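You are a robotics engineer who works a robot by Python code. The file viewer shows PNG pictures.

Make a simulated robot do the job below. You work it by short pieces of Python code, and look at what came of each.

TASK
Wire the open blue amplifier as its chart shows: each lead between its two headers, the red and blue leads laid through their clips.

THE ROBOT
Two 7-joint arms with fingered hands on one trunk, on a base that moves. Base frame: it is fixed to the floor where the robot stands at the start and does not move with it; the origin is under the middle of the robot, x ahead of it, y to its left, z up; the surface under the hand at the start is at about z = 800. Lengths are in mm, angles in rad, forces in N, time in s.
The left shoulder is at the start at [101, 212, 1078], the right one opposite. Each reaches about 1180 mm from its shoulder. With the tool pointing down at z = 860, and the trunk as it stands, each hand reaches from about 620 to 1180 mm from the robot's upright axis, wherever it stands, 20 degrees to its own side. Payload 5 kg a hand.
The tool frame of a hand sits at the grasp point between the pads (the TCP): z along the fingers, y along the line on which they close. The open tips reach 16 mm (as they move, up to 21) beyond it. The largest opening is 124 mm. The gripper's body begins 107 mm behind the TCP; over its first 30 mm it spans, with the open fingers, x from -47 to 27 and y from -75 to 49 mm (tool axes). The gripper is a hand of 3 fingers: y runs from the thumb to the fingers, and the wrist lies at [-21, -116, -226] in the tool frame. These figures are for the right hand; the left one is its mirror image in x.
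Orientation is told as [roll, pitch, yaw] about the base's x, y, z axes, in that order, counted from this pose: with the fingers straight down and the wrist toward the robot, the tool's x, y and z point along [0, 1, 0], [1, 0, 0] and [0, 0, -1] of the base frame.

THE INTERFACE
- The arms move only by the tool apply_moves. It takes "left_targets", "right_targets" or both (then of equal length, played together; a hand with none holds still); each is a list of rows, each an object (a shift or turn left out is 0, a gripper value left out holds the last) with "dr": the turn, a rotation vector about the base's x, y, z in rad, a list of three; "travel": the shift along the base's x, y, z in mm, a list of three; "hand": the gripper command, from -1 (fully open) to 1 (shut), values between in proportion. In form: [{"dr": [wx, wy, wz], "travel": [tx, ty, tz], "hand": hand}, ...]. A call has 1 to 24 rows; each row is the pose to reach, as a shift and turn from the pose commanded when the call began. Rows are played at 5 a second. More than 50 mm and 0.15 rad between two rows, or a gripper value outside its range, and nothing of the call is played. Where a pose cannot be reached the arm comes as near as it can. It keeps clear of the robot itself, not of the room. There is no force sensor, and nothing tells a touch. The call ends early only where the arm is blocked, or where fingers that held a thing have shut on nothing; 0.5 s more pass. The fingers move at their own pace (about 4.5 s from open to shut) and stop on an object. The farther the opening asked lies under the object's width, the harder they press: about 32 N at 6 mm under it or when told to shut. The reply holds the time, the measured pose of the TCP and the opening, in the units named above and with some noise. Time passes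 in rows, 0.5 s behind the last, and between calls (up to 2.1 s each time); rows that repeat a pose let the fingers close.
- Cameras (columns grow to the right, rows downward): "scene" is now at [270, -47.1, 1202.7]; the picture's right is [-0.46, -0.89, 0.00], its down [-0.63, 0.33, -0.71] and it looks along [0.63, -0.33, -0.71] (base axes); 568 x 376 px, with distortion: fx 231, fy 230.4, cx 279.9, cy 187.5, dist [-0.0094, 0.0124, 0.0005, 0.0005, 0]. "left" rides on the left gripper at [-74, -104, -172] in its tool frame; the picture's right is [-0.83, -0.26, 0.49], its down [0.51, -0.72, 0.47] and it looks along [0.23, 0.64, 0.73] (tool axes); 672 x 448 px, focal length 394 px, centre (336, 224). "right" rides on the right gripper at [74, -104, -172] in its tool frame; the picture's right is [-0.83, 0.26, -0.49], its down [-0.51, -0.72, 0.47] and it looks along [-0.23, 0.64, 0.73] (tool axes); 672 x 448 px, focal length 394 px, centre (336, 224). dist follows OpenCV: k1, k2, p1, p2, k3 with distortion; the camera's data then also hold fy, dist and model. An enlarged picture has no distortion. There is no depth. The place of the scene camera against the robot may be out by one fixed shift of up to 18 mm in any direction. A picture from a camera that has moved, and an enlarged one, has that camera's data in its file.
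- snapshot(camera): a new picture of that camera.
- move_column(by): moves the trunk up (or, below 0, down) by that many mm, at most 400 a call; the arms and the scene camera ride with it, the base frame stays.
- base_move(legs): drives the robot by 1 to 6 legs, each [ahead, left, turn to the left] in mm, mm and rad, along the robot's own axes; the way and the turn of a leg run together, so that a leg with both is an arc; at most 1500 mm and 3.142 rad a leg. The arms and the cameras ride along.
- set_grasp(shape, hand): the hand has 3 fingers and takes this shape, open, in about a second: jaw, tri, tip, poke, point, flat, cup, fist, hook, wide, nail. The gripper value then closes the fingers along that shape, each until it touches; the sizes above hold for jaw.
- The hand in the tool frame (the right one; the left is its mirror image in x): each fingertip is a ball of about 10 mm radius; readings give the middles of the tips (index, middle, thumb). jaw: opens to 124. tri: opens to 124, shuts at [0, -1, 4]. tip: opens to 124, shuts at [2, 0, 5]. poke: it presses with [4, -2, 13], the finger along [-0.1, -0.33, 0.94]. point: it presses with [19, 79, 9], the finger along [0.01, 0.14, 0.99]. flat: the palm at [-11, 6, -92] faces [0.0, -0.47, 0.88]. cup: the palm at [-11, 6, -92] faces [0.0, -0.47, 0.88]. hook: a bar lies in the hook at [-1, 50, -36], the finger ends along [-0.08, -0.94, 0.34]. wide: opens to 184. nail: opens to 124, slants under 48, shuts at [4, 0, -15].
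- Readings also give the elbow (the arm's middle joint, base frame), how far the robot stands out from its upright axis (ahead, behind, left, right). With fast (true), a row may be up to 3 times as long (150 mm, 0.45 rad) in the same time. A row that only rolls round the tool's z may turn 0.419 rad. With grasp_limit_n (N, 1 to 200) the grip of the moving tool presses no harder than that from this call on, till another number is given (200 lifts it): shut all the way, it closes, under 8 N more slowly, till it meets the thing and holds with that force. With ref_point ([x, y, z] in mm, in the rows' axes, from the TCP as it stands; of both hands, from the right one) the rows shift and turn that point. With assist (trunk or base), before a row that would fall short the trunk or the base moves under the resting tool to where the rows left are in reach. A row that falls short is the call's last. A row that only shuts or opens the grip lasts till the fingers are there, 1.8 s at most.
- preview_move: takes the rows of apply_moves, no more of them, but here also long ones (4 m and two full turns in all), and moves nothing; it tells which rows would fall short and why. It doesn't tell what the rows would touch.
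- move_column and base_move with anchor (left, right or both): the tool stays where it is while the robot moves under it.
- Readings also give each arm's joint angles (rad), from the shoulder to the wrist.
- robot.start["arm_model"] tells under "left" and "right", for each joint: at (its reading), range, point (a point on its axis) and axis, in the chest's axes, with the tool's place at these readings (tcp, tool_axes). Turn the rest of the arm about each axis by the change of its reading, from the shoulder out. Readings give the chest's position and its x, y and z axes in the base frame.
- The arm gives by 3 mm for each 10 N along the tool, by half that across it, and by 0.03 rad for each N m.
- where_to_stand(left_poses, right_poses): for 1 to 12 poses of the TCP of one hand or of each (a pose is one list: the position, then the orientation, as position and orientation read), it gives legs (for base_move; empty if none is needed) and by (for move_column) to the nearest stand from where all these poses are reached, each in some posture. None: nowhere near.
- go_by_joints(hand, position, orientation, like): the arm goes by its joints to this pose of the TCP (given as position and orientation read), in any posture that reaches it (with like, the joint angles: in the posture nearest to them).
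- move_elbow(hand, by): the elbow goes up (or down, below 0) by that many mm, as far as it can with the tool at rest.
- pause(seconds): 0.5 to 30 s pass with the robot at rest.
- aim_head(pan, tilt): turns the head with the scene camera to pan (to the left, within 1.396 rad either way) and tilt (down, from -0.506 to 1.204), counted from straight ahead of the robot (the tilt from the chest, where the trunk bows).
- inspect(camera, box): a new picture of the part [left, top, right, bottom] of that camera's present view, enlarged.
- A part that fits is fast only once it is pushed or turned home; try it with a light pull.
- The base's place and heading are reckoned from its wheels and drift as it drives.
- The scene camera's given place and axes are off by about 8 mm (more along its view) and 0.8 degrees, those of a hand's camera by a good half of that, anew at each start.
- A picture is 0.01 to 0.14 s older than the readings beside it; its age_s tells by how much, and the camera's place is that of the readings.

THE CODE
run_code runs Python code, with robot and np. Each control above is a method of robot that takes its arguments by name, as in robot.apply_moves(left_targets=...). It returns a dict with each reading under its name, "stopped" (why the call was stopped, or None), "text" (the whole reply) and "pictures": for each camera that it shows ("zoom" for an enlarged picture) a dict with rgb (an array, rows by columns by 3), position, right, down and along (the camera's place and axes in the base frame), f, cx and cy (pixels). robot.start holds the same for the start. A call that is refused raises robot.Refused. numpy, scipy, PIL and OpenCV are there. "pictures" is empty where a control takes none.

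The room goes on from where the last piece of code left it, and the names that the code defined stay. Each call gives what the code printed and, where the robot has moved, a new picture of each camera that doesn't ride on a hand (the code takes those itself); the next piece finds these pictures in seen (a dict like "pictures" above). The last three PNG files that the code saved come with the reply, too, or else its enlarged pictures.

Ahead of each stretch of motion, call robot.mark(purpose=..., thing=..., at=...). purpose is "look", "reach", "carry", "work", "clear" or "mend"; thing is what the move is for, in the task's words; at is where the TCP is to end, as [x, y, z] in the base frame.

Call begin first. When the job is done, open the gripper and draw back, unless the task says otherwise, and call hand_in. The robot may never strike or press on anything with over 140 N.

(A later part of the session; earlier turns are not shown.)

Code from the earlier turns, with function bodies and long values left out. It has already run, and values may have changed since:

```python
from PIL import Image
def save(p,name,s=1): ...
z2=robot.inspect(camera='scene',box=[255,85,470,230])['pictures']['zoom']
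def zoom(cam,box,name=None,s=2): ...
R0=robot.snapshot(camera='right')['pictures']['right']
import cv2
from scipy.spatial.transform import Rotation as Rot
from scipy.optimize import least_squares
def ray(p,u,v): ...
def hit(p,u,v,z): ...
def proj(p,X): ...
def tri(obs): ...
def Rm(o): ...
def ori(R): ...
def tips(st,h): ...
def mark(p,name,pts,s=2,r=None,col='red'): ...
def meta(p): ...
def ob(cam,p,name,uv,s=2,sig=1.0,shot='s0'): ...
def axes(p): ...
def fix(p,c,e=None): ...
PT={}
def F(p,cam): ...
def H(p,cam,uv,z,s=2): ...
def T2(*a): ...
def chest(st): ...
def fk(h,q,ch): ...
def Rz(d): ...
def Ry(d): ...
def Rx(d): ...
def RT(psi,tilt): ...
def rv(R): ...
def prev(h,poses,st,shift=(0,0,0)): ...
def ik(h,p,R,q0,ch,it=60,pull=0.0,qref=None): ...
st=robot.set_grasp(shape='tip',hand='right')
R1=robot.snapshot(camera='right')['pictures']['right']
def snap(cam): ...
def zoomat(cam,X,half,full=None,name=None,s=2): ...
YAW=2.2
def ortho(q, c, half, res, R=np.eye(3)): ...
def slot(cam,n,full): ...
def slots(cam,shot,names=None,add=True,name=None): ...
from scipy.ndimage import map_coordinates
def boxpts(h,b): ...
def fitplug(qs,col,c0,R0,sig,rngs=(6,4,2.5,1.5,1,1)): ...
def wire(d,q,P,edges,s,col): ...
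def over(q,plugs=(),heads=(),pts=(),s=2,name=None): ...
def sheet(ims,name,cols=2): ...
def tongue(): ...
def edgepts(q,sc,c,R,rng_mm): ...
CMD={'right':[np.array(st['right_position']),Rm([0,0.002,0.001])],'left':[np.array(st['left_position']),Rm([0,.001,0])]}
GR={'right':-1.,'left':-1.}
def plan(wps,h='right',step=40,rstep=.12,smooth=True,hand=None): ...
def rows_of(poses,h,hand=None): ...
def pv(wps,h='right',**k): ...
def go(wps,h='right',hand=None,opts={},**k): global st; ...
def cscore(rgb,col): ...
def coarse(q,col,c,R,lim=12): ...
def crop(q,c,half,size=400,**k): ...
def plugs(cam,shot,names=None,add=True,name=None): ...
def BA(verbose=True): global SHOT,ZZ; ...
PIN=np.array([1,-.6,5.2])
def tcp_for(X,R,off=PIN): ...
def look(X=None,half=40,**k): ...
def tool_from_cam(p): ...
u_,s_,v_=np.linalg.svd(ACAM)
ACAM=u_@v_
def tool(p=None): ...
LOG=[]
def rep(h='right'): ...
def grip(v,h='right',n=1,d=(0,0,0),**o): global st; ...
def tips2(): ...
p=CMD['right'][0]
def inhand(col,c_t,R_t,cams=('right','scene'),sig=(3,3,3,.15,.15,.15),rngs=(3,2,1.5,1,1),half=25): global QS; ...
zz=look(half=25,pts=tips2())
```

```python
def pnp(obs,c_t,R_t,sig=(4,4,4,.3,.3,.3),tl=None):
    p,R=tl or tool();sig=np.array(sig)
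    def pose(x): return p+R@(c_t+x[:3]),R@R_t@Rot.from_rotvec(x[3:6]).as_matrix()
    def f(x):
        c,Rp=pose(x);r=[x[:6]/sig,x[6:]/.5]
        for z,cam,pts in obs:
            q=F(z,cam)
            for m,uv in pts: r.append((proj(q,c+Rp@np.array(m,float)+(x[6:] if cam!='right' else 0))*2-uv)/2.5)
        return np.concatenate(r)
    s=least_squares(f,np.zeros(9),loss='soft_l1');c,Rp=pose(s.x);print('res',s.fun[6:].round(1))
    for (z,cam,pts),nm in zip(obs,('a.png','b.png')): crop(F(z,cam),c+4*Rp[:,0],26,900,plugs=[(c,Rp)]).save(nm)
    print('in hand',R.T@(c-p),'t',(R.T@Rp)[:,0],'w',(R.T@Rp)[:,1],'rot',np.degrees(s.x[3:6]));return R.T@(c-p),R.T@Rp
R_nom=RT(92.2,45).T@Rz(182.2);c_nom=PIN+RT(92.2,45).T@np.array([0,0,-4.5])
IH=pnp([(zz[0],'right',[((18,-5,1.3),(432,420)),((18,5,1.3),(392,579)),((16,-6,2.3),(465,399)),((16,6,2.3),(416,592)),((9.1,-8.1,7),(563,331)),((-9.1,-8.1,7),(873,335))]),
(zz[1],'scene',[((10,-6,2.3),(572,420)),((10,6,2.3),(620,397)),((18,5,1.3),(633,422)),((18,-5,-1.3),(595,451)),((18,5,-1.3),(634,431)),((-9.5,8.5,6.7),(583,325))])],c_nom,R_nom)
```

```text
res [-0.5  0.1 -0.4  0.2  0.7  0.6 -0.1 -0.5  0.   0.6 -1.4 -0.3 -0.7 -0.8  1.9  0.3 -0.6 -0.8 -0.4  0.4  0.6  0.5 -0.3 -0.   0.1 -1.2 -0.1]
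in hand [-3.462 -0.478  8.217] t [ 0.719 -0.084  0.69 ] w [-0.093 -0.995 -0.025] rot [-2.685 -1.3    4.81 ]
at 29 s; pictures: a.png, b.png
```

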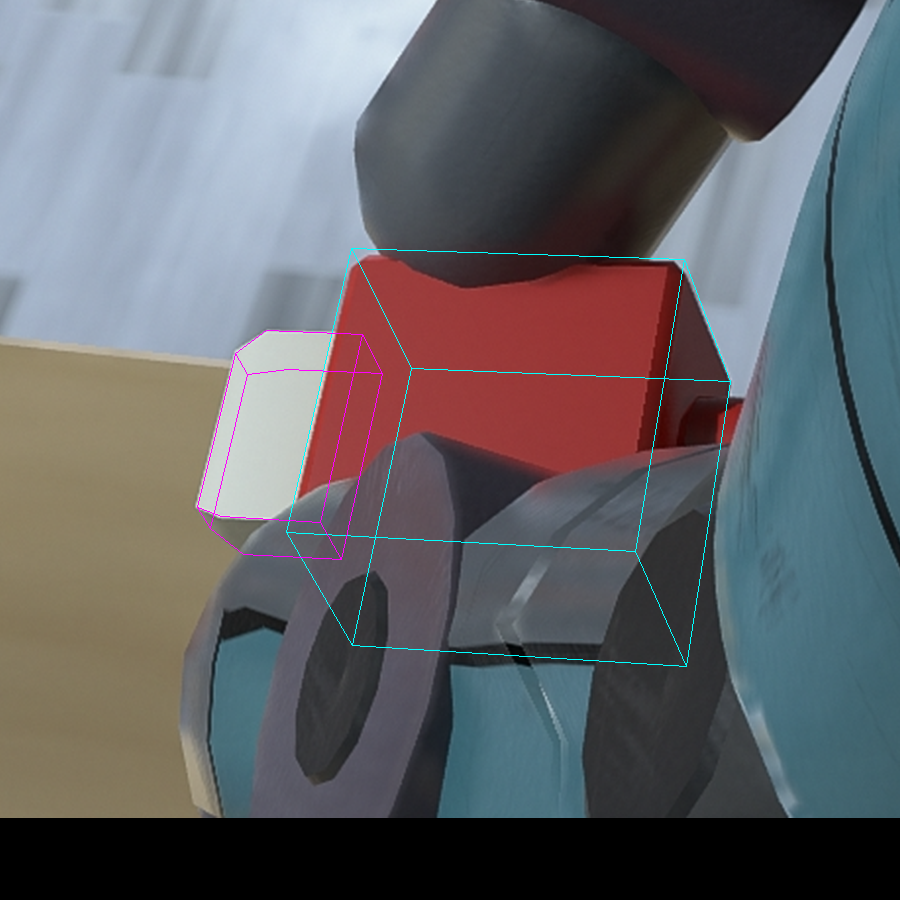

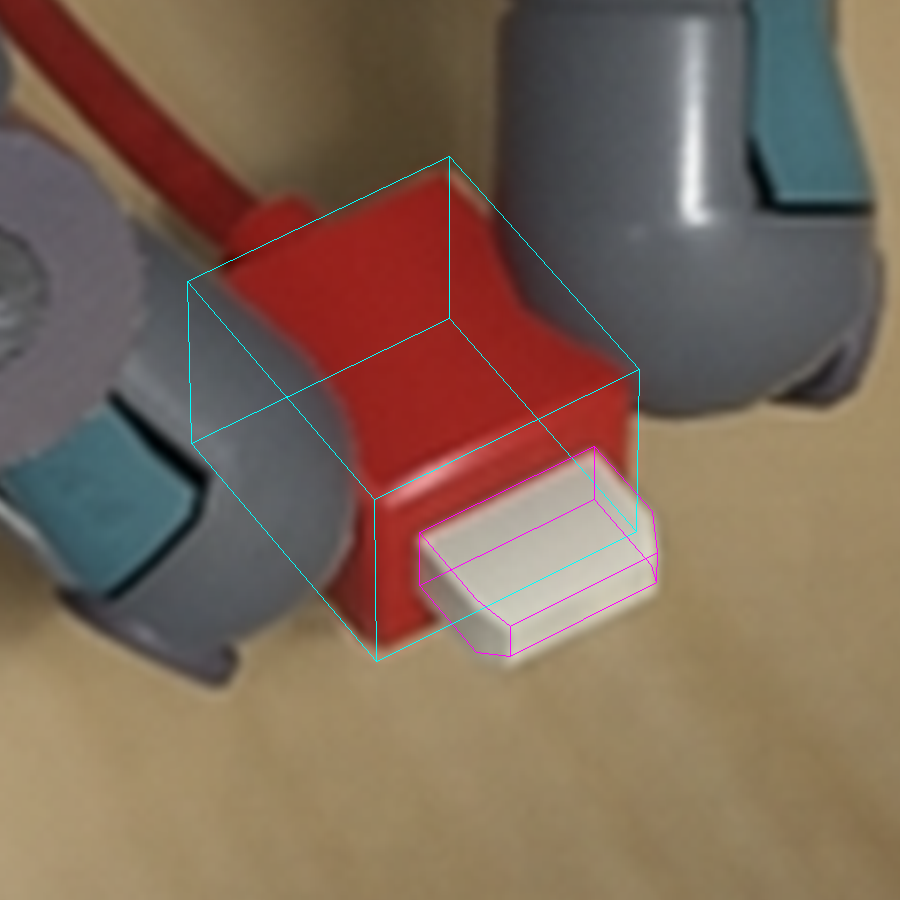

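```python
def RINS(top=-1):  # plug frame when it stands in a header; top face toward the robot for -1
    x=np.array([0,0,-1.]);z=Rz(YAW)@np.array([top,0,0.]);return np.array([x,np.cross(z,x),z]).T
def ins_pose(n,IH,gap,top=-1,d=(0,0,0)):  # gap: tongue tip above header top
    R=RINS(top)@IH[1].T;c=PT[n]+[0,0,18+gap]+np.array(d);return c-R@IH[0],R
pI,RI=ins_pose('LEFT',IH,15);print(pI,ori(RI))
W1=[((505,-105,930),RT(92,10)),((545,-150,990),RI)]
pv(W1+[((670,-300,940),RI),(pI,RI),ins_pose('LEFT',IH,-10)])
robot.mark(purpose='carry',thing='red lead, plug to header LEFT',at=ins_pose('LEFT',IH,-8)[0].tolist())
go(W1,step=30)
zoom('scene',[190,70,430,250],'a.png');save(snap('right'),'b.png',1.6)
```

```text
[ 680.757 -326.758  866.716] [-0.806 -0.084  1.563]
23 every row is in reach
right fingertips at the last pose, as now bent (base frame): [[681.0, -315.0, 837.0], [637.0, -337.0, 900.0], [682.0, -347.0, 836.0]]
t 33.0 pos [544.3, -152.4, 990.0] err [-0.7 -2.4  0. ] cam err [-0.8 -1.3  0.4] [-0.22  0.2   0.54] w 11.2 tips [[4.2, 13.1, 4.9], [3.0, -18.8, 3.0]] 
  q [0.918, 1.326, -0.415, 2.293, 1.447, -0.672, -1.037] elb [68.7, -574.4, 1092.6]
at 34 s; pictures: scene, a.png, b.png
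```

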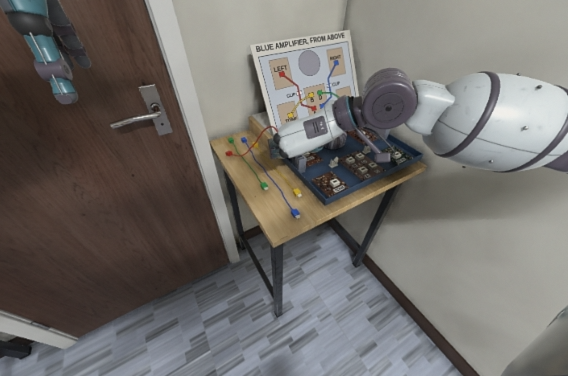

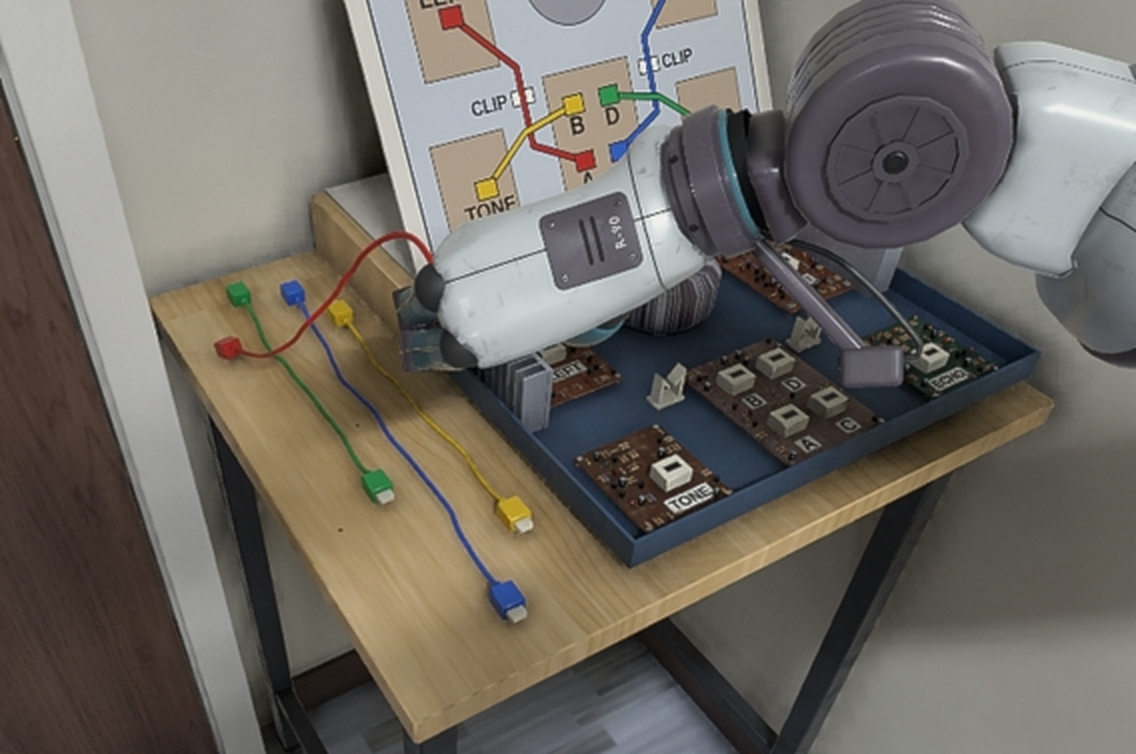

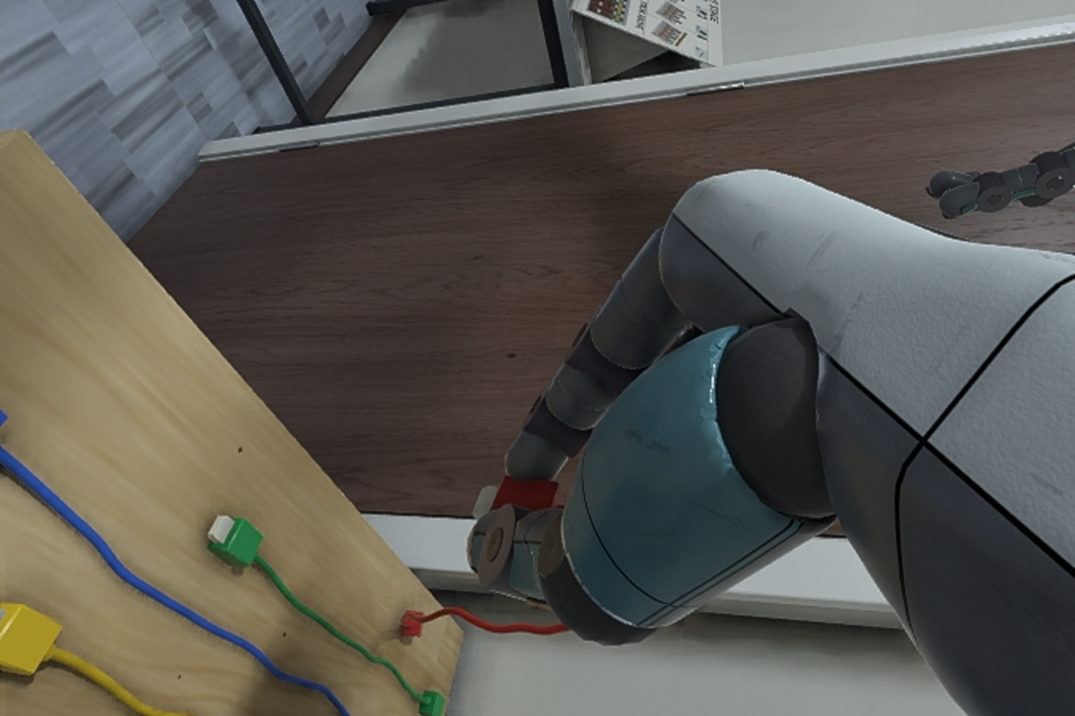

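```python
za_=zoom('scene',[205,115,295,175],'a.png');zb_=zoom('right',[225,340,375,440],'b.png')
z=zoomat('right',tool()[0]+tool()[1]@IH[0],25);p,R=tool();over(F(z,'right'),[(p+R@IH[0],R@IH[1])],name='c.png')
```

```text
at 35 s; pictures: a.png, b.png, c.png
```

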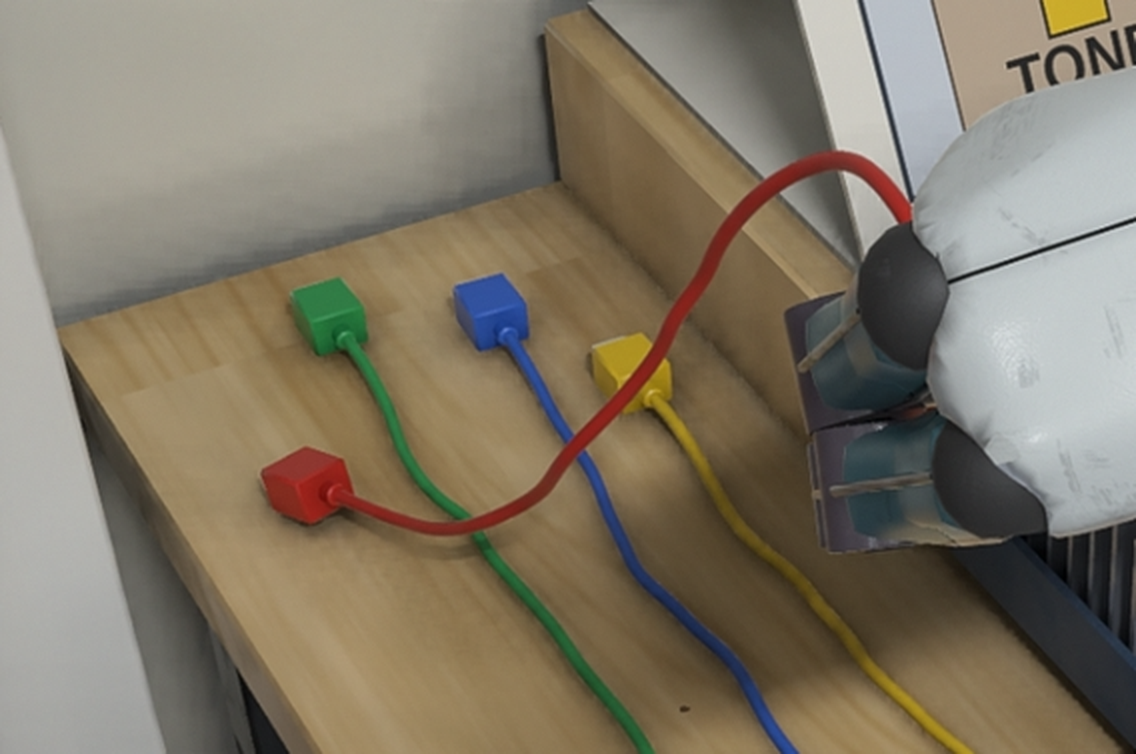

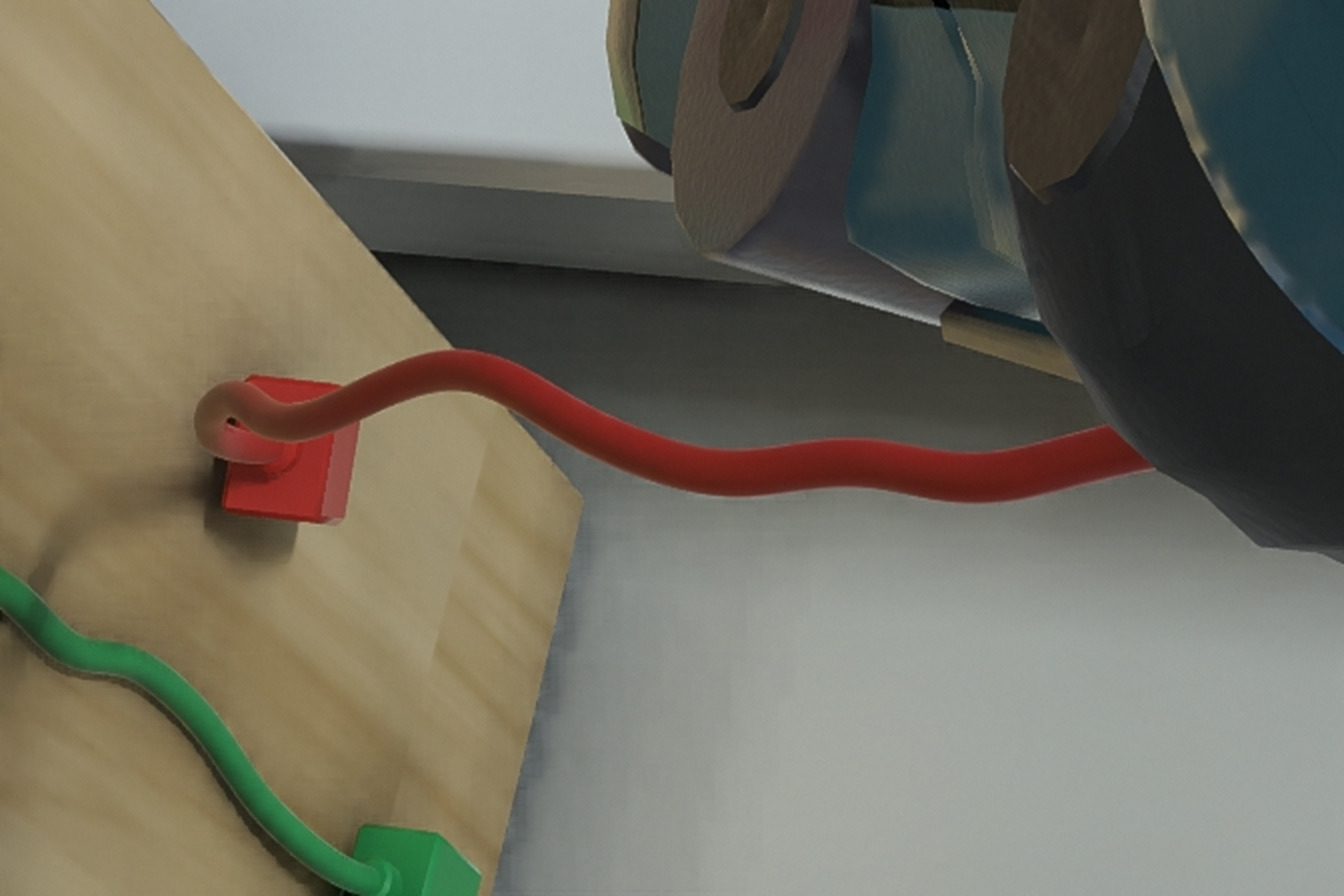

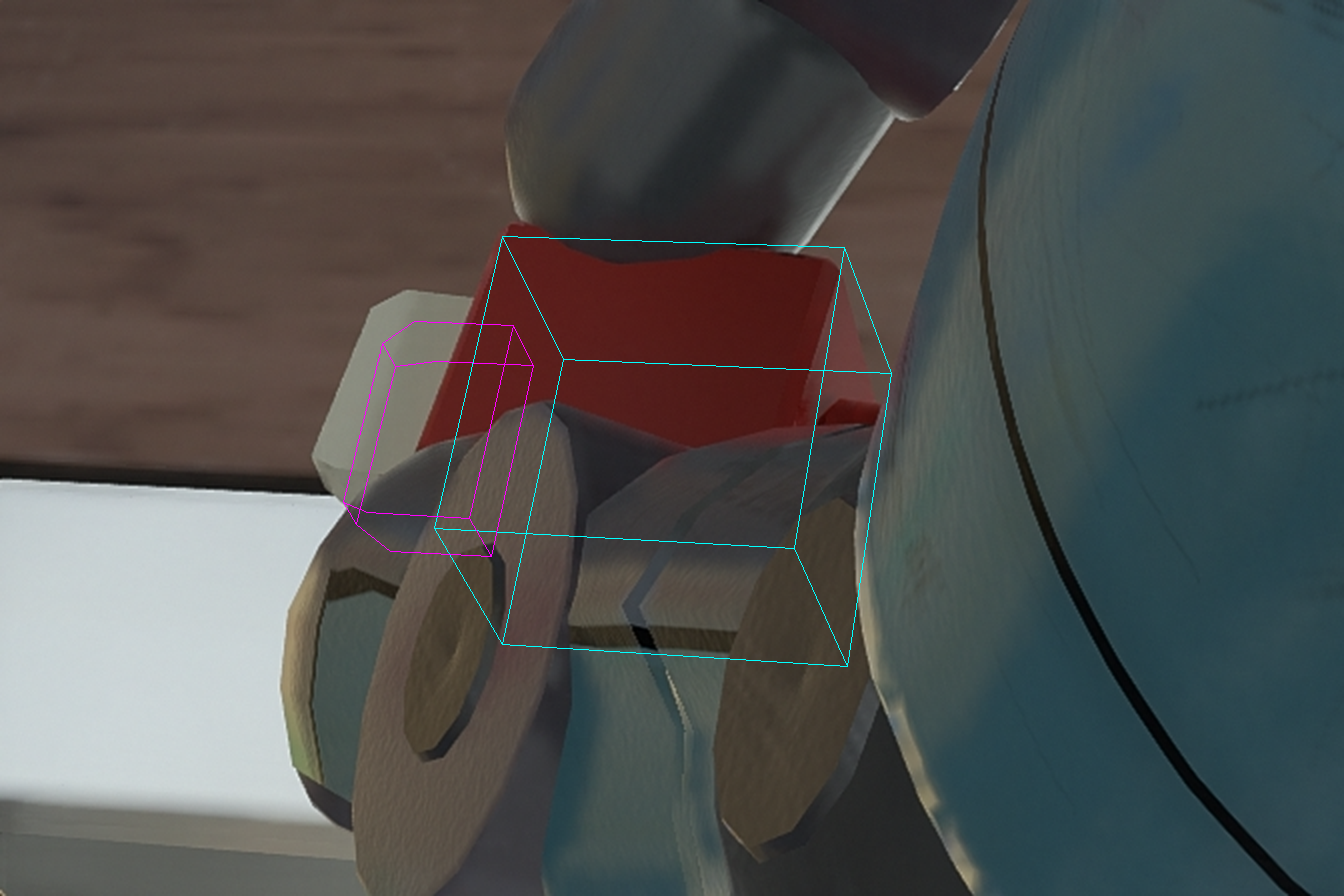

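```python
IH1=pnp([(z,'right',[((18,-5,1.3),(371,308)),((18,5,1.3),(313,456)),((16,-6,2.3),(407,290)),((16,6,2.3),(337,470)),((9.1,-8.1,7),(515,230)),((-9.1,-8.1,7),(829,264))])],*IH,sig=(2,.7,2,.2,.4,.2))
Xf=T2((za_,'scene',(303,485),2),(zb_,'right',(290,450),2));print(Xf)
p,R=tool();c=p+R@IH1[0];print(c)
d=Xf[0]-c;d[2]=0;d/=np.linalg.norm(d);nrm=np.cross(d,[0,0,1])
q=F(za_,'scene');cur=[c]
for uv in [(905,218),(880,178),(835,160),(790,175),(740,213),(700,280),(655,355),(610,410),(570,452),(540,493),(490,519),(440,528),(390,518),(335,494)]:
    o,r_=ray(q,uv[0]/2,uv[1]/2);X=o+r_*((c-o)@nrm)/(r_@nrm);cur.append(X);print(((X-c)@d).round(),X[2].round(),end=' | ')
print(np.linalg.norm(np.diff(cur,axis=0),axis=1).sum())
z=zoomat('right',c,25);over(F(z,'right'),[(p+R@IH1[0],R@IH1[1])],name='c.png')
```

```text
res [ 0.   0.   0.  -0.1  0.7  0.7  0.5 -0.7 -0.2  0.8 -1.   0.1 -1.9 -0.8  0.9]
in hand [-1.815 -1.009  7.623] t [ 0.764 -0.015  0.645] w [ 0.027 -0.998 -0.055] rot [ 5.865 -3.661 -3.928]
(array([842.439, -90.168, 806.278]), [0.17, 0.17])
[ 550.75  -152.176  986.364]
9.0 1035.0 | 16.0 1041.0 | 30.0 1038.0 | 45.0 1028.0 | 63.0 1011.0 | 79.0 987.0 | 99.0 957.0 | 121.0 931.0 | 141.0 907.0 | 158.0 885.0 | 186.0 860.0 | 215.0 840.0 | 244.0 826.0 | 277.0 815.0 | 413.39742522793233
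at 35 s; pictures: a.png, c.png
```

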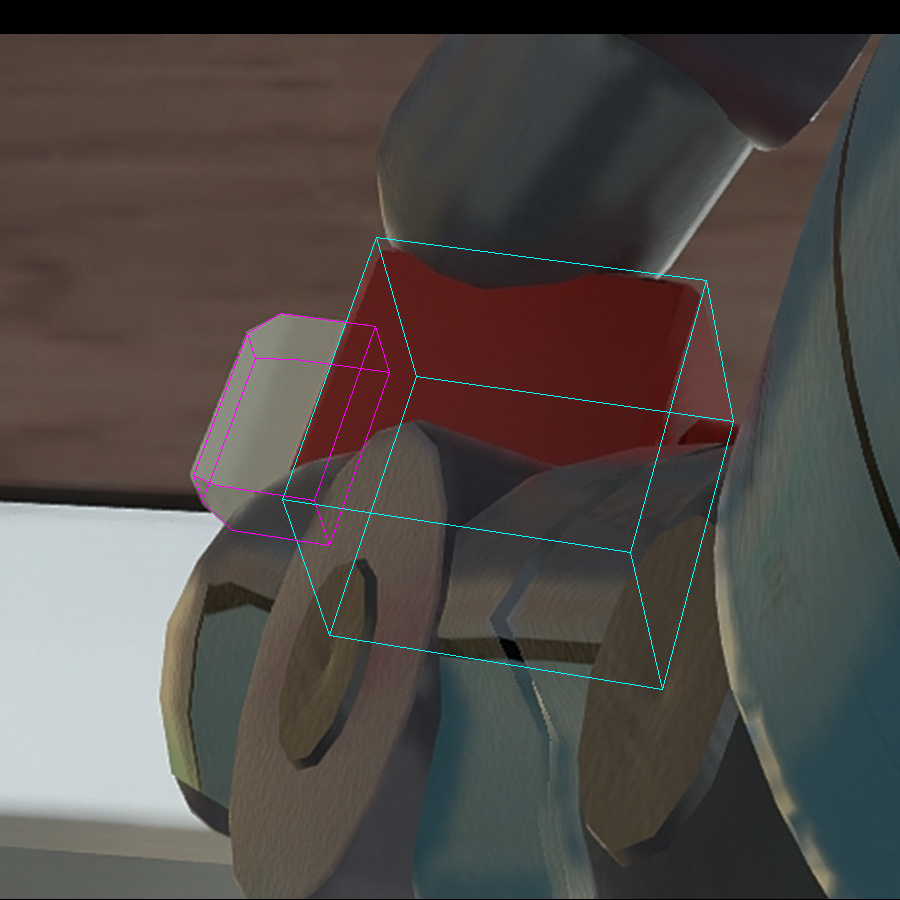

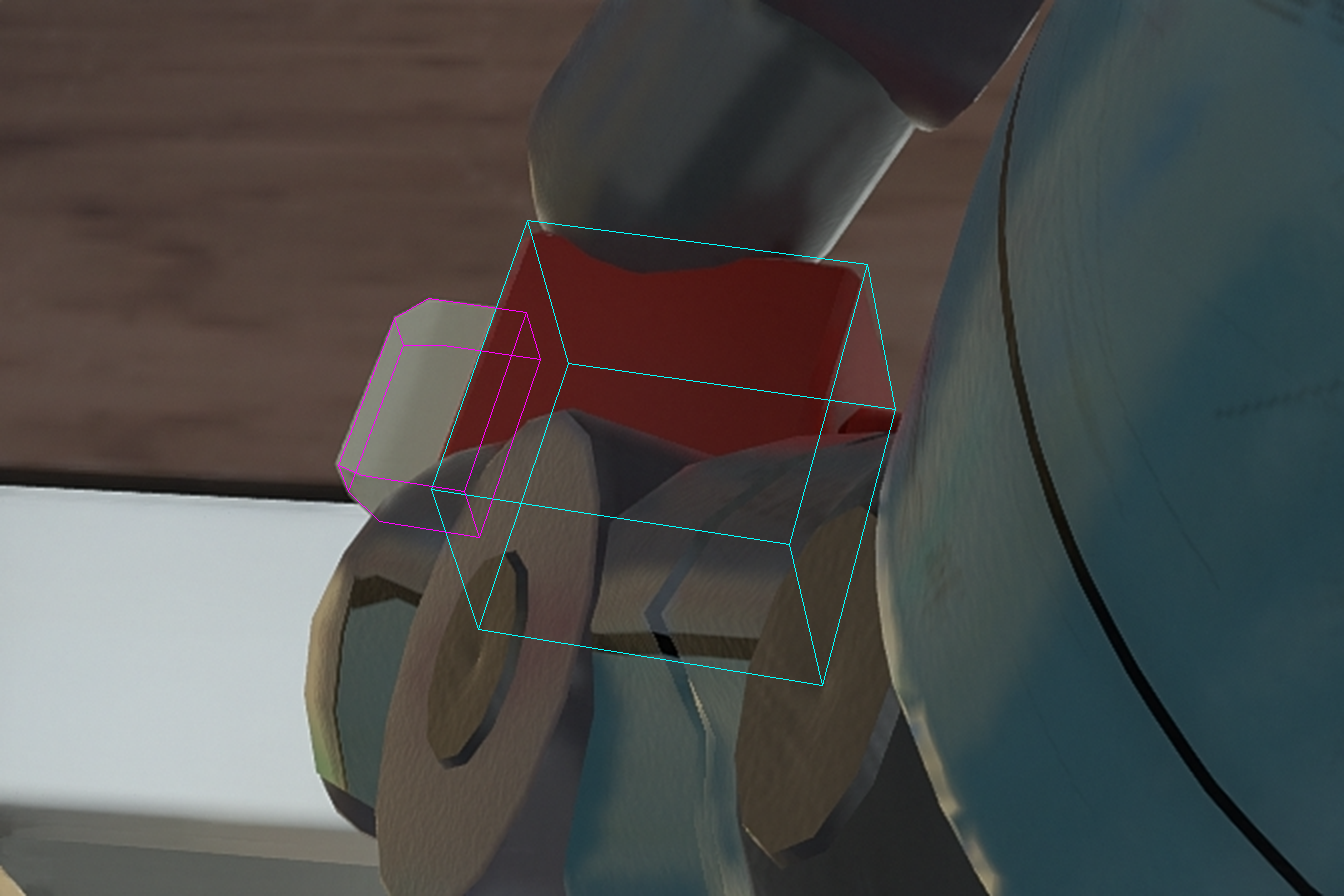

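```python
p,R=LOG[2][2],LOG[2][3];q=F(zz[1],'scene')
def onplane(uv,x):
    o,d=ray(q,uv[0]/2,uv[1]/2);o=R.T@(o-p);d=R.T@d;return (o+d*(x-o[0])/d[0]).round(1)
for n,uv,x in [('idx tip',(515,398),3),('DIP',(458,356),14),('PIP',(371,245),16),('idx base',(300,0),16),('mid PIP',(335,272),-3),('mid DIP',(485,141),-3),('thumb tip',(642,340),1),('thumb IP',(665,221),14),('thumb MCP',(665,30),14)]: print(n,onplane(uv,x))
print('heatsink L',[H(R1,'right',uv,868,1.6) for uv in [(226,567),(311,417),(199,557)]])
print('trafo',PT['bolt'],[H(R1,'right',uv,850,1.6) for uv in [(403,553),(515,553),(455,608),(462,491)]])
```

```text
idx tip [ 3.  14.5  5. ]
DIP [14.  25.9 -9.9]
PIP [ 16.   35.4 -39.4]
idx base [ 16.   30.6 -93.4]
mid PIP [ -3.   40.6 -35.5]
mid DIP [ -3.   -1.9 -50.1]
thumb tip [  1.  -18.5   4.7]
thumb IP [ 14.  -29.2 -19.6]
thumb MCP [ 14.  -45.2 -59.1]
heatsink L [array([ 606.258, -281.754,  868.   ]), array([ 749.224, -275.736,  868.   ]), array([ 604.778, -261.092,  868.   ])]
trafo [ 714.533 -461.458  869.253] [array([ 682.679, -407.879,  850.   ]), array([ 732.487, -512.61 ,  850.   ]), array([ 658.989, -472.43 ,  850.   ]), array([ 764.753, -438.062,  850.   ])]
at 35 s; pictures: none, as the robot has not moved
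```

```python
print(T2((z2,'scene',(127,181),1),(R1,'right',(226,567),1.6)))
Image.fromarray(R1['rgb'][240:370,110:250]).resize((1120,1040),Image.LANCZOS).save('a.png')
zs=zoom('scene',[270,130,340,180],'b.png')
q=F(R1,'right');im,P=ortho(q,[680,-300,868],90,.2,Rz(YAW));Image.fromarray(im).save('c.png')
```

```text
(array([ 607.457, -278.246,  876.677]), [4.79, 4.79])
at 35 s; pictures: a.png, b.png, c.png
```

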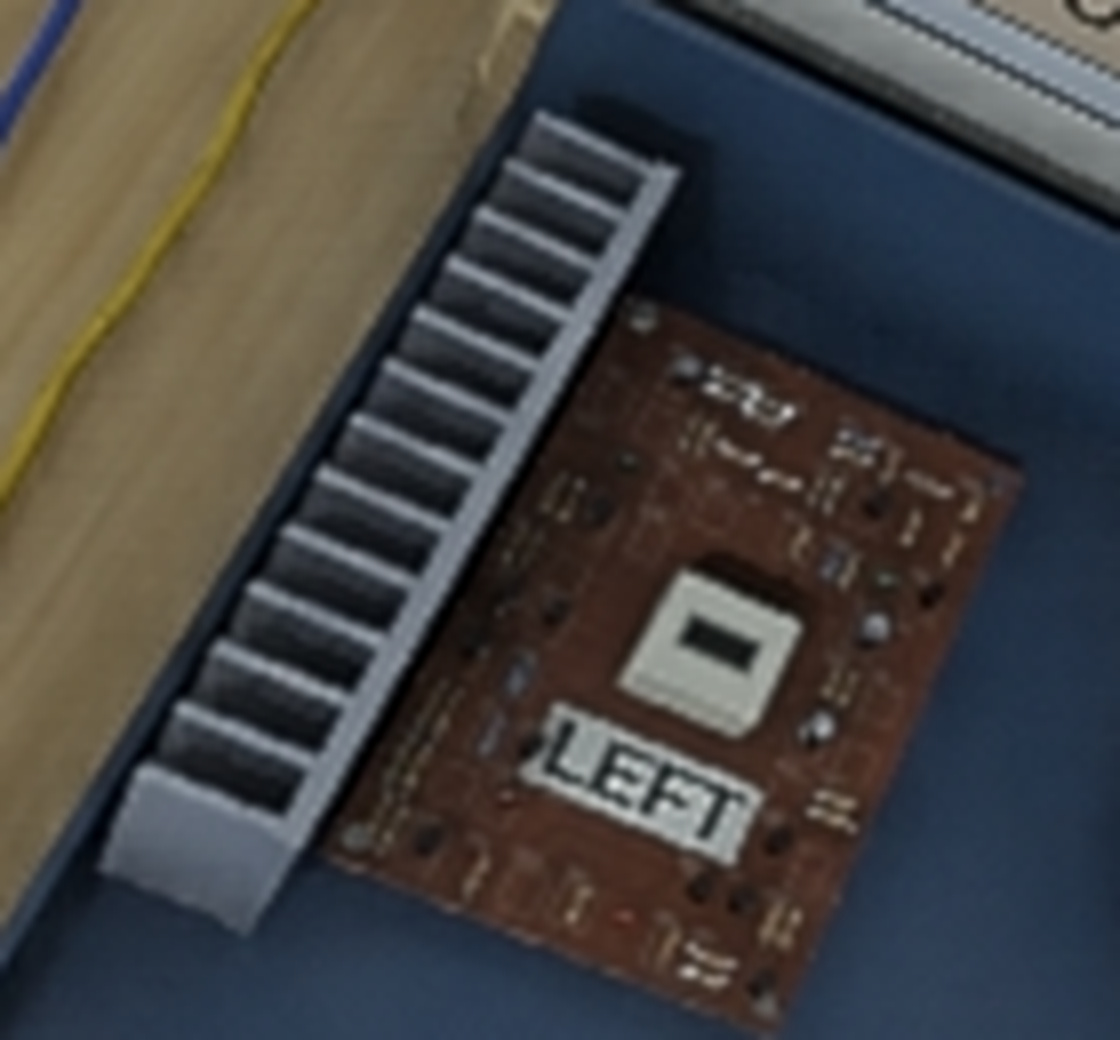

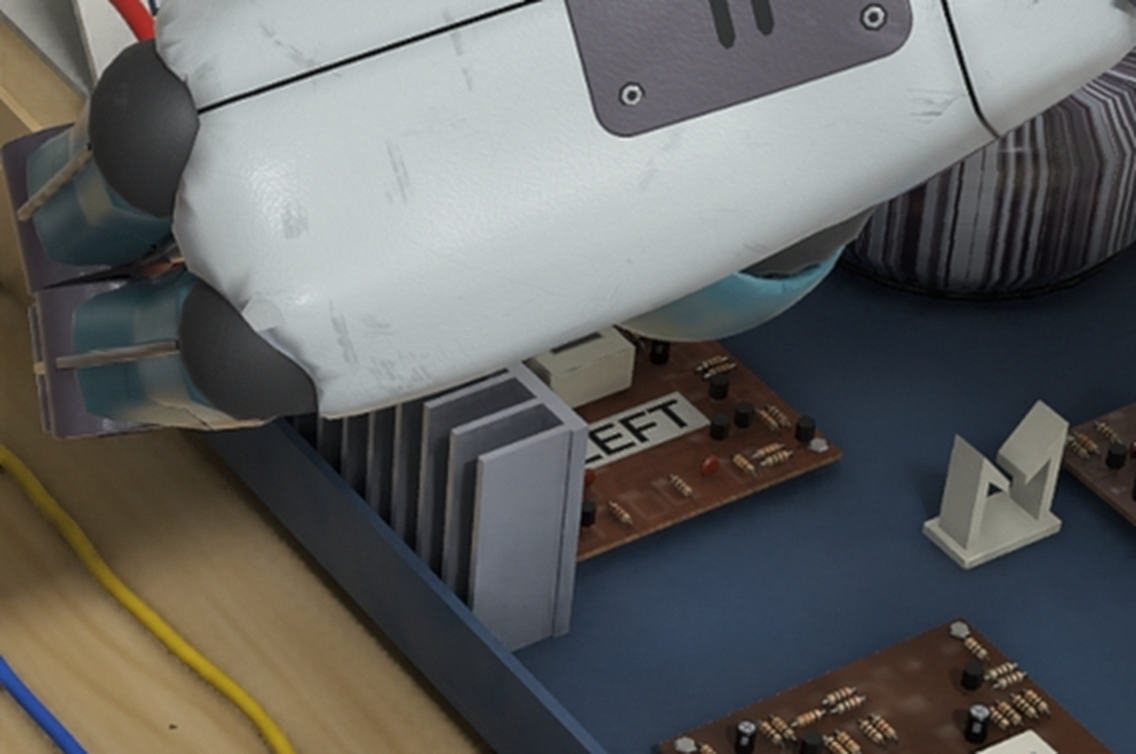

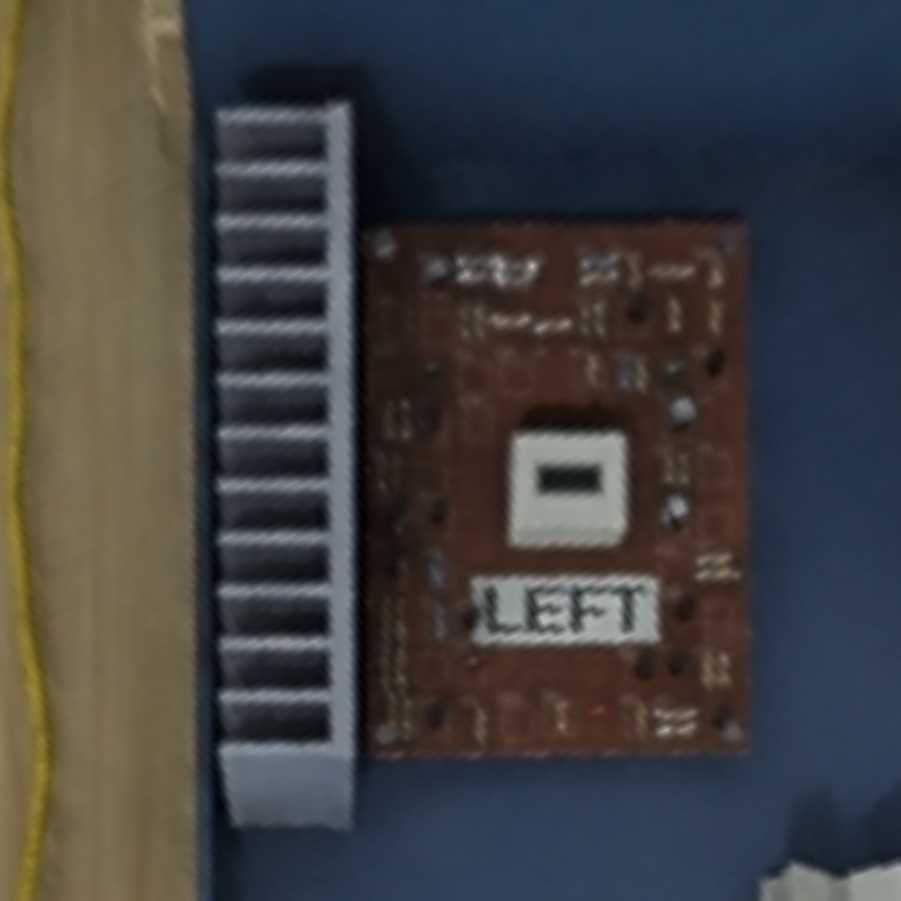

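```python
HS,e=T2((zs,'scene',(587,428),2),(R1,'right',(147.9,345),1));print(HS,e,Rz(YAW).T@(HS-PT['LEFT']))
def cyl(c,r,hl): return np.array([[c[0]+x,c[1]+r*np.cos(a),c[2]+r*np.sin(a)] for x in np.linspace(-hl,hl,7) for a in np.arange(0,6.28,.15)])
KN={'DIP':cyl((3,25.9,-9.9),10,11),'PIP':cyl((4,35.4,-39.4),11.3,12),'mPIP':cyl((-15,40.6,-35.5),11.3,12),'tIP':cyl((1,-29.2,-19.6),11.5,13),'tMCP':cyl((1,-45,-59),15,10)}
def clear(p,R,n='LEFT',side=1):
    for k,P in KN.items():
        Wd=(p+P@R.T-PT[n]*[1,1,0])@Rz(YAW);m=Wd[:,2]<HS[2]
        print(k,'lowest',Wd[:,2].min().round(1),'reach',(side*Wd[m,1]).max().round(1) if m.any() else None,end='; ')
    print()
clear(*ins_pose('LEFT',IH1,-8));clear(*ins_pose('LEFT',IH,-8))
pI,RI=ins_pose('LEFT',IH1,22)
go([((655,-310,935),RI,32),(pI+[0,-2,22],RI,20),(pI,RI,12)])
def view(IH,n,half=30,cams=('right','scene')):
    p,R=tool();c=p+R@IH[0];Rp=R@IH[1];tip=c+18*Rp[:,0];print('tip-slot',Rz(YAW).T@(tip-PT[n]));out=[]
    for cam,nm in zip(cams,('a.png','b.png','c.png')):
        z=zoomat(cam,(c+PT[n])/2,half);out.append(z)
        if z is not None: over(F(z,cam),[(c,Rp)],heads=[PT[n]],name=nm)
    return out
zz=view(IH1,'LEFT',32);slots('right','s3',['LEFT']);zoom('scene',[190,70,430,250],'c.png');
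```

```text
[ 618.451 -283.     869.085] [0.54, 0.54] [-68.888  46.707  38.588]
DIP lowest 833.7 reach 36.0; PIP lowest 850.5 reach 44.9; mPIP lowest 862.6 reach 50.4; tIP lowest 838.1 reach -17.9; tMCP lowest 863.3 reach -34.1; 
DIP lowest 835.7 reach 37.4; PIP lowest 854.5 reach 47.6; mPIP lowest 865.9 reach 47.0; tIP lowest 836.7 reach -16.2; tMCP lowest 862.3 reach -32.1; 
t 38.4 pos [681.1, -329.0, 874.9] err [-0.9 -2.2  0.9] cam err [-1.4 -2.8  1.4] [-0.17  0.22  0.43] w 12.2 tips [[3.7, 13.8, 5.5], [3.0, -18.8, 3.0]] 
  q [0.908, 1.131, -0.38, 1.67, 1.911, -0.862, -1.986] elb [100.3, -540.1, 1013.4]
tip-slot [-1.604 -2.716 23.42 ]
right LEFT ok 0.94 78.7 [1.009 0.08 ]
at 39 s; pictures: scene, a.png, b.png, c.png
```

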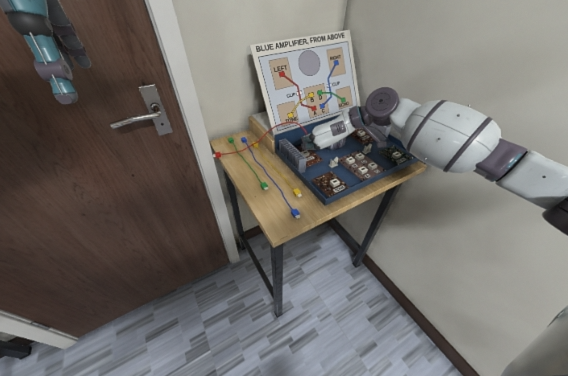

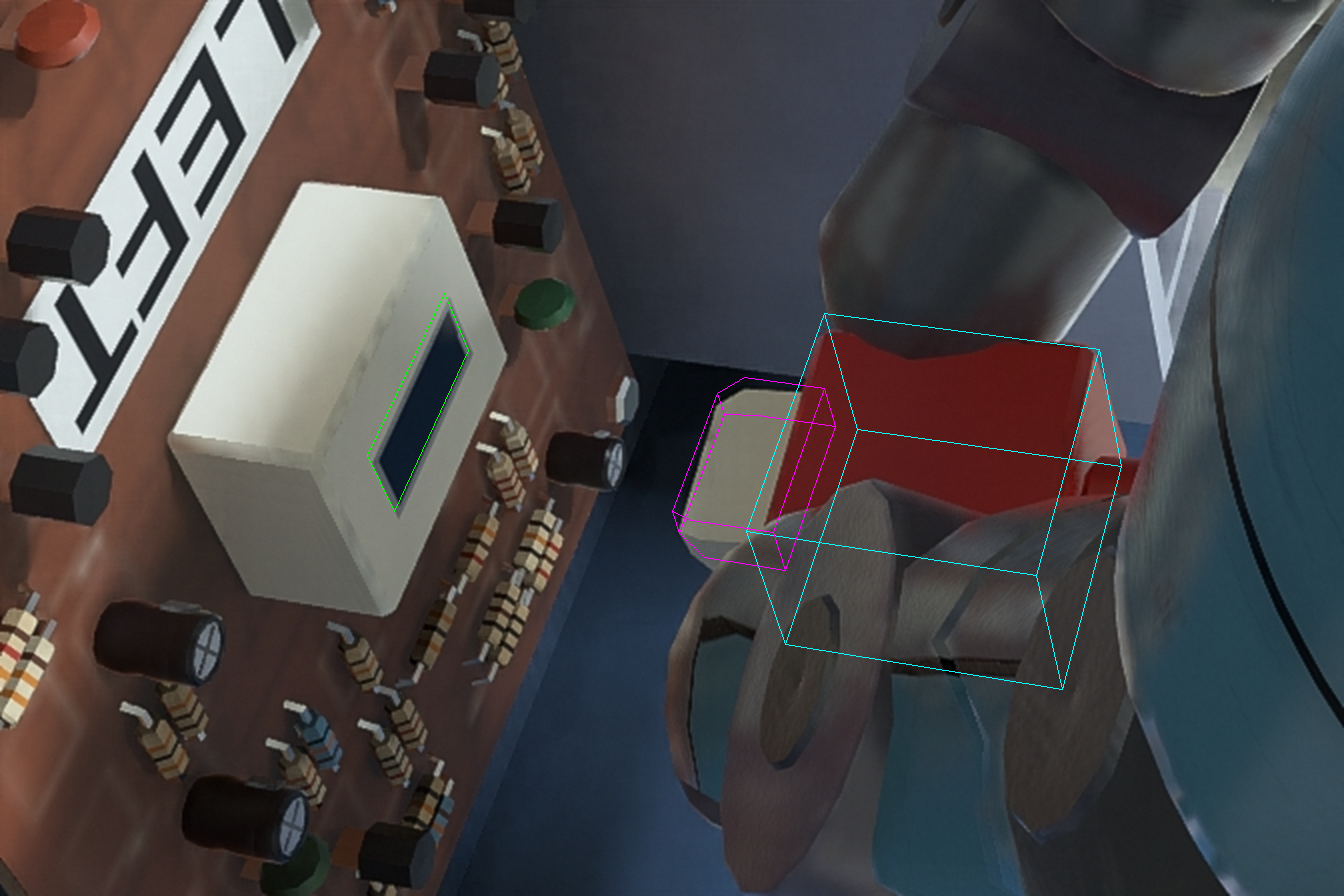

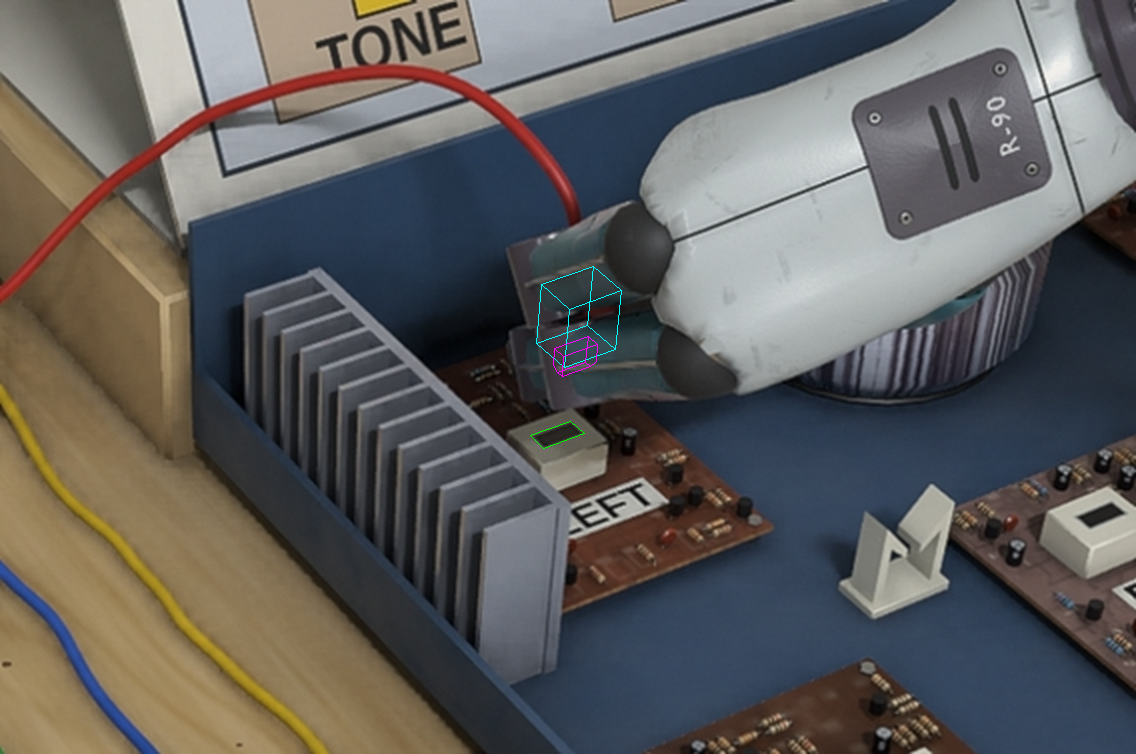

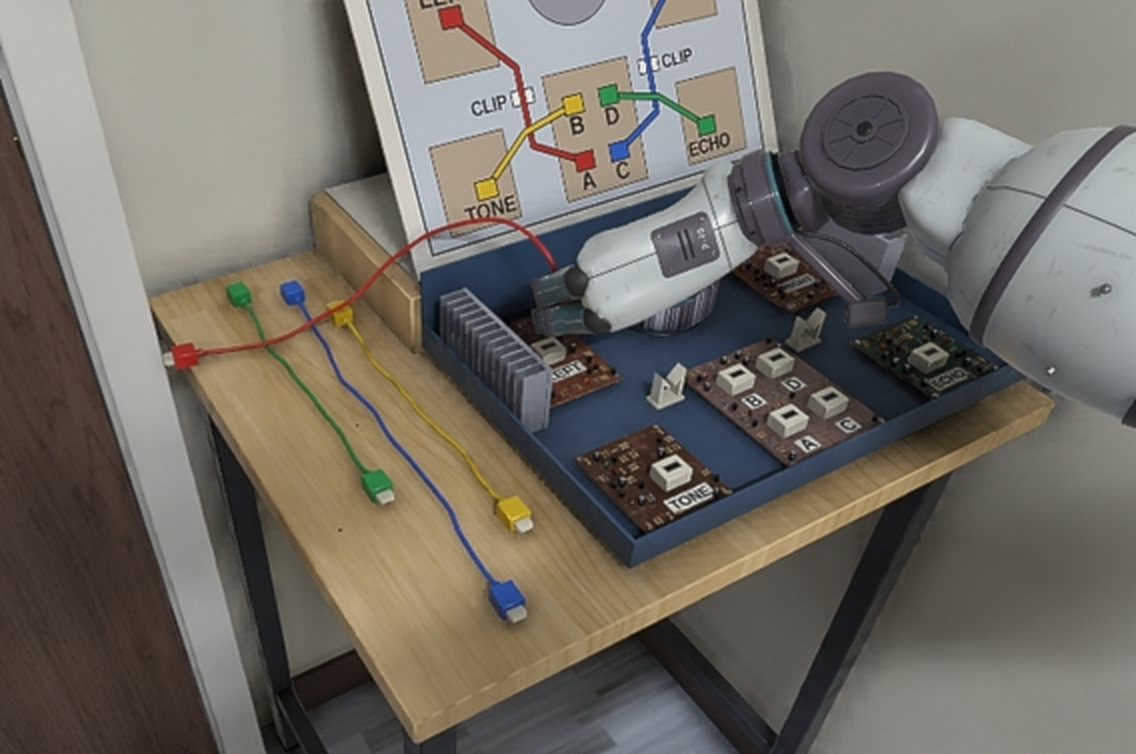

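```python
from scipy.optimize import minimize
EDG_P=[((18,-5,1.3),(18,5,1.3)),((18,-5,1.3),(16,-6,2.3)),((16,-6,2.3),(11.5,-6,2.3)),((18,5,1.3),(16,6,2.3)),((16,6,2.3),(13.5,6,2.3)),((18,5,1.3),(18,5,-1.3)),
       ((10,-8,6.1),(10,6,6.1)),((9,-8.5,6.6),(7.5,-8.5,6.6)),((-6.5,-8.5,6.6),(-9,-8.5,6.6)),((-9.6,-8,6.5),(-9.6,3,6.5)),((-10,-8.1,6),(-10,-8.1,-4))]
def autofit(q,IH,edges=EDG_P,sig=(2,.8,2,.15,.15,.15),rngs=(2.5,1.5,1,.6,.5,.5),tl=None):
    p,R=tl or tool();sig=np.array(sig);lab=cv2.GaussianBlur(cv2.cvtColor(q['rgb'],cv2.COLOR_RGB2LAB).astype(np.float32),(0,0),1.)
    M=[];Dv=[]
    for a,b in edges:
        a=np.array(a,float);b=np.array(b,float);n=max(3,int(np.linalg.norm(b-a)*1.2))
        for t in (np.arange(n)+.5)/n: M.append(a+t*(b-a));Dv.append((b-a)/np.linalg.norm(b-a))
    M=np.array(M);Dv=np.array(Dv);pose=lambda x:(p+R@(IH[0]+x[:3]),R@IH[1]@Rot.from_rotvec(x[3:]).as_matrix());x=np.zeros(6)
    for rg in rngs:
        c,Rp=pose(x);px=q['f']/((c-q['position'])@q['along']);uv=proj(q,c+M@Rp.T);d=proj(q,c+(M+Dv*.1)@Rp.T)-uv;n=d[:,::-1]*[1,-1];n/=np.linalg.norm(n,axis=1)[:,None]
        s=np.arange(-rg*px,rg*px,.2);L=uv[:,None]+s[None,:,None]*n[:,None]
        g=sum(np.gradient(map_coordinates(lab[...,i],[L[...,1]-.5,L[...,0]-.5],order=2,mode='nearest'),axis=1)**2 for i in range(3))
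        tg=L[np.arange(len(M)),(g*np.exp(-(s/px/rg)**2)).argmax(1)]
        res=lambda x:((proj(q,pose(x)[0]+M@pose(x)[1].T)-tg)*n).sum(1)/px
        k=rg/4;x=least_squares(lambda x:np.r_[np.sign(res(x))*k*np.sqrt(np.log1p((res(x)/k)**2))/.25,x/sig],x,x_scale=sig).x
    c,Rp=pose(x);print('autofit med',np.median(np.abs(res(x))).round(2),'in hand',(R.T@(c-p)).round(2),'rot',np.degrees(x[3:]).round(1),'vs upright',np.degrees(rv(Rp@RINS().T)).round(1))
    return R.T@(c-p),R.T@Rp
def refit(IH,n,**k):
    p,R=tool();c=p+R@IH[0];z=zoomat('right',(2*c+PT[n])/3,24);q=F(z,'right');IH=autofit(q,IH,**k);c=p+R@IH[0];Rp=R@IH[1]
    print('tip-slot',Rz(YAW).T@(c+18*Rp[:,0]-PT[n]));over(q,[(c,Rp)],heads=[PT[n]],name='a.png');global ZL;ZL=z
    return IH
slots('scene','s3',['LEFT','A','B','C','D','TONE','RIGHT','ECHO']);BA()
IH2=refit(IH1,'LEFT');clear(*ins_pose('LEFT',IH2,-8))
```

```text
scene LEFT ok 0.93 82.1 [-0.128 -0.13 ]
scene A ok 0.96 78.5 [-0.056 -0.117]
scene B ok 0.96 77.3 [-0.445  0.116]
scene C ok 0.95 79.1 [ 0.028 -0.208]
scene D ok 0.95 77.5 [ 0.023 -0.248]
scene TONE ok 0.96 78.5 [-0.076 -0.039]
scene RIGHT ok 0.94 77.1 [-0.275  0.02 ]
scene ECHO ok 0.96 81.5 [-0.125 -0.091]
rms 0.36 right [ 2.806 -2.72   0.193] [ 4.446  6.548 -2.094] +- [0.911 1.042 1.226] epoch [ 1.824  0.164 -0.07   0.121] {'head': np.float64(830.7), 'plugmid': np.float64(807.41), 'plugtop': np.float64(814.13), 'table': np.float64(800.4)} 0.67
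autofit med 0.07 in hand [-1.43 -1.72  5.4 ] rot [-2.6  1.5  3.7] vs upright [-3.8 -1.4  3.1]
tip-slot [-3.297 -4.528 24.39 ]
DIP lowest 834.9 reach 37.3; PIP lowest 852.8 reach 46.3; mPIP lowest 864.8 reach 49.2; tIP lowest 835.8 reach -16.7; tMCP lowest 860.5 reach -32.0;
at 39 s; pictures: a.png
```

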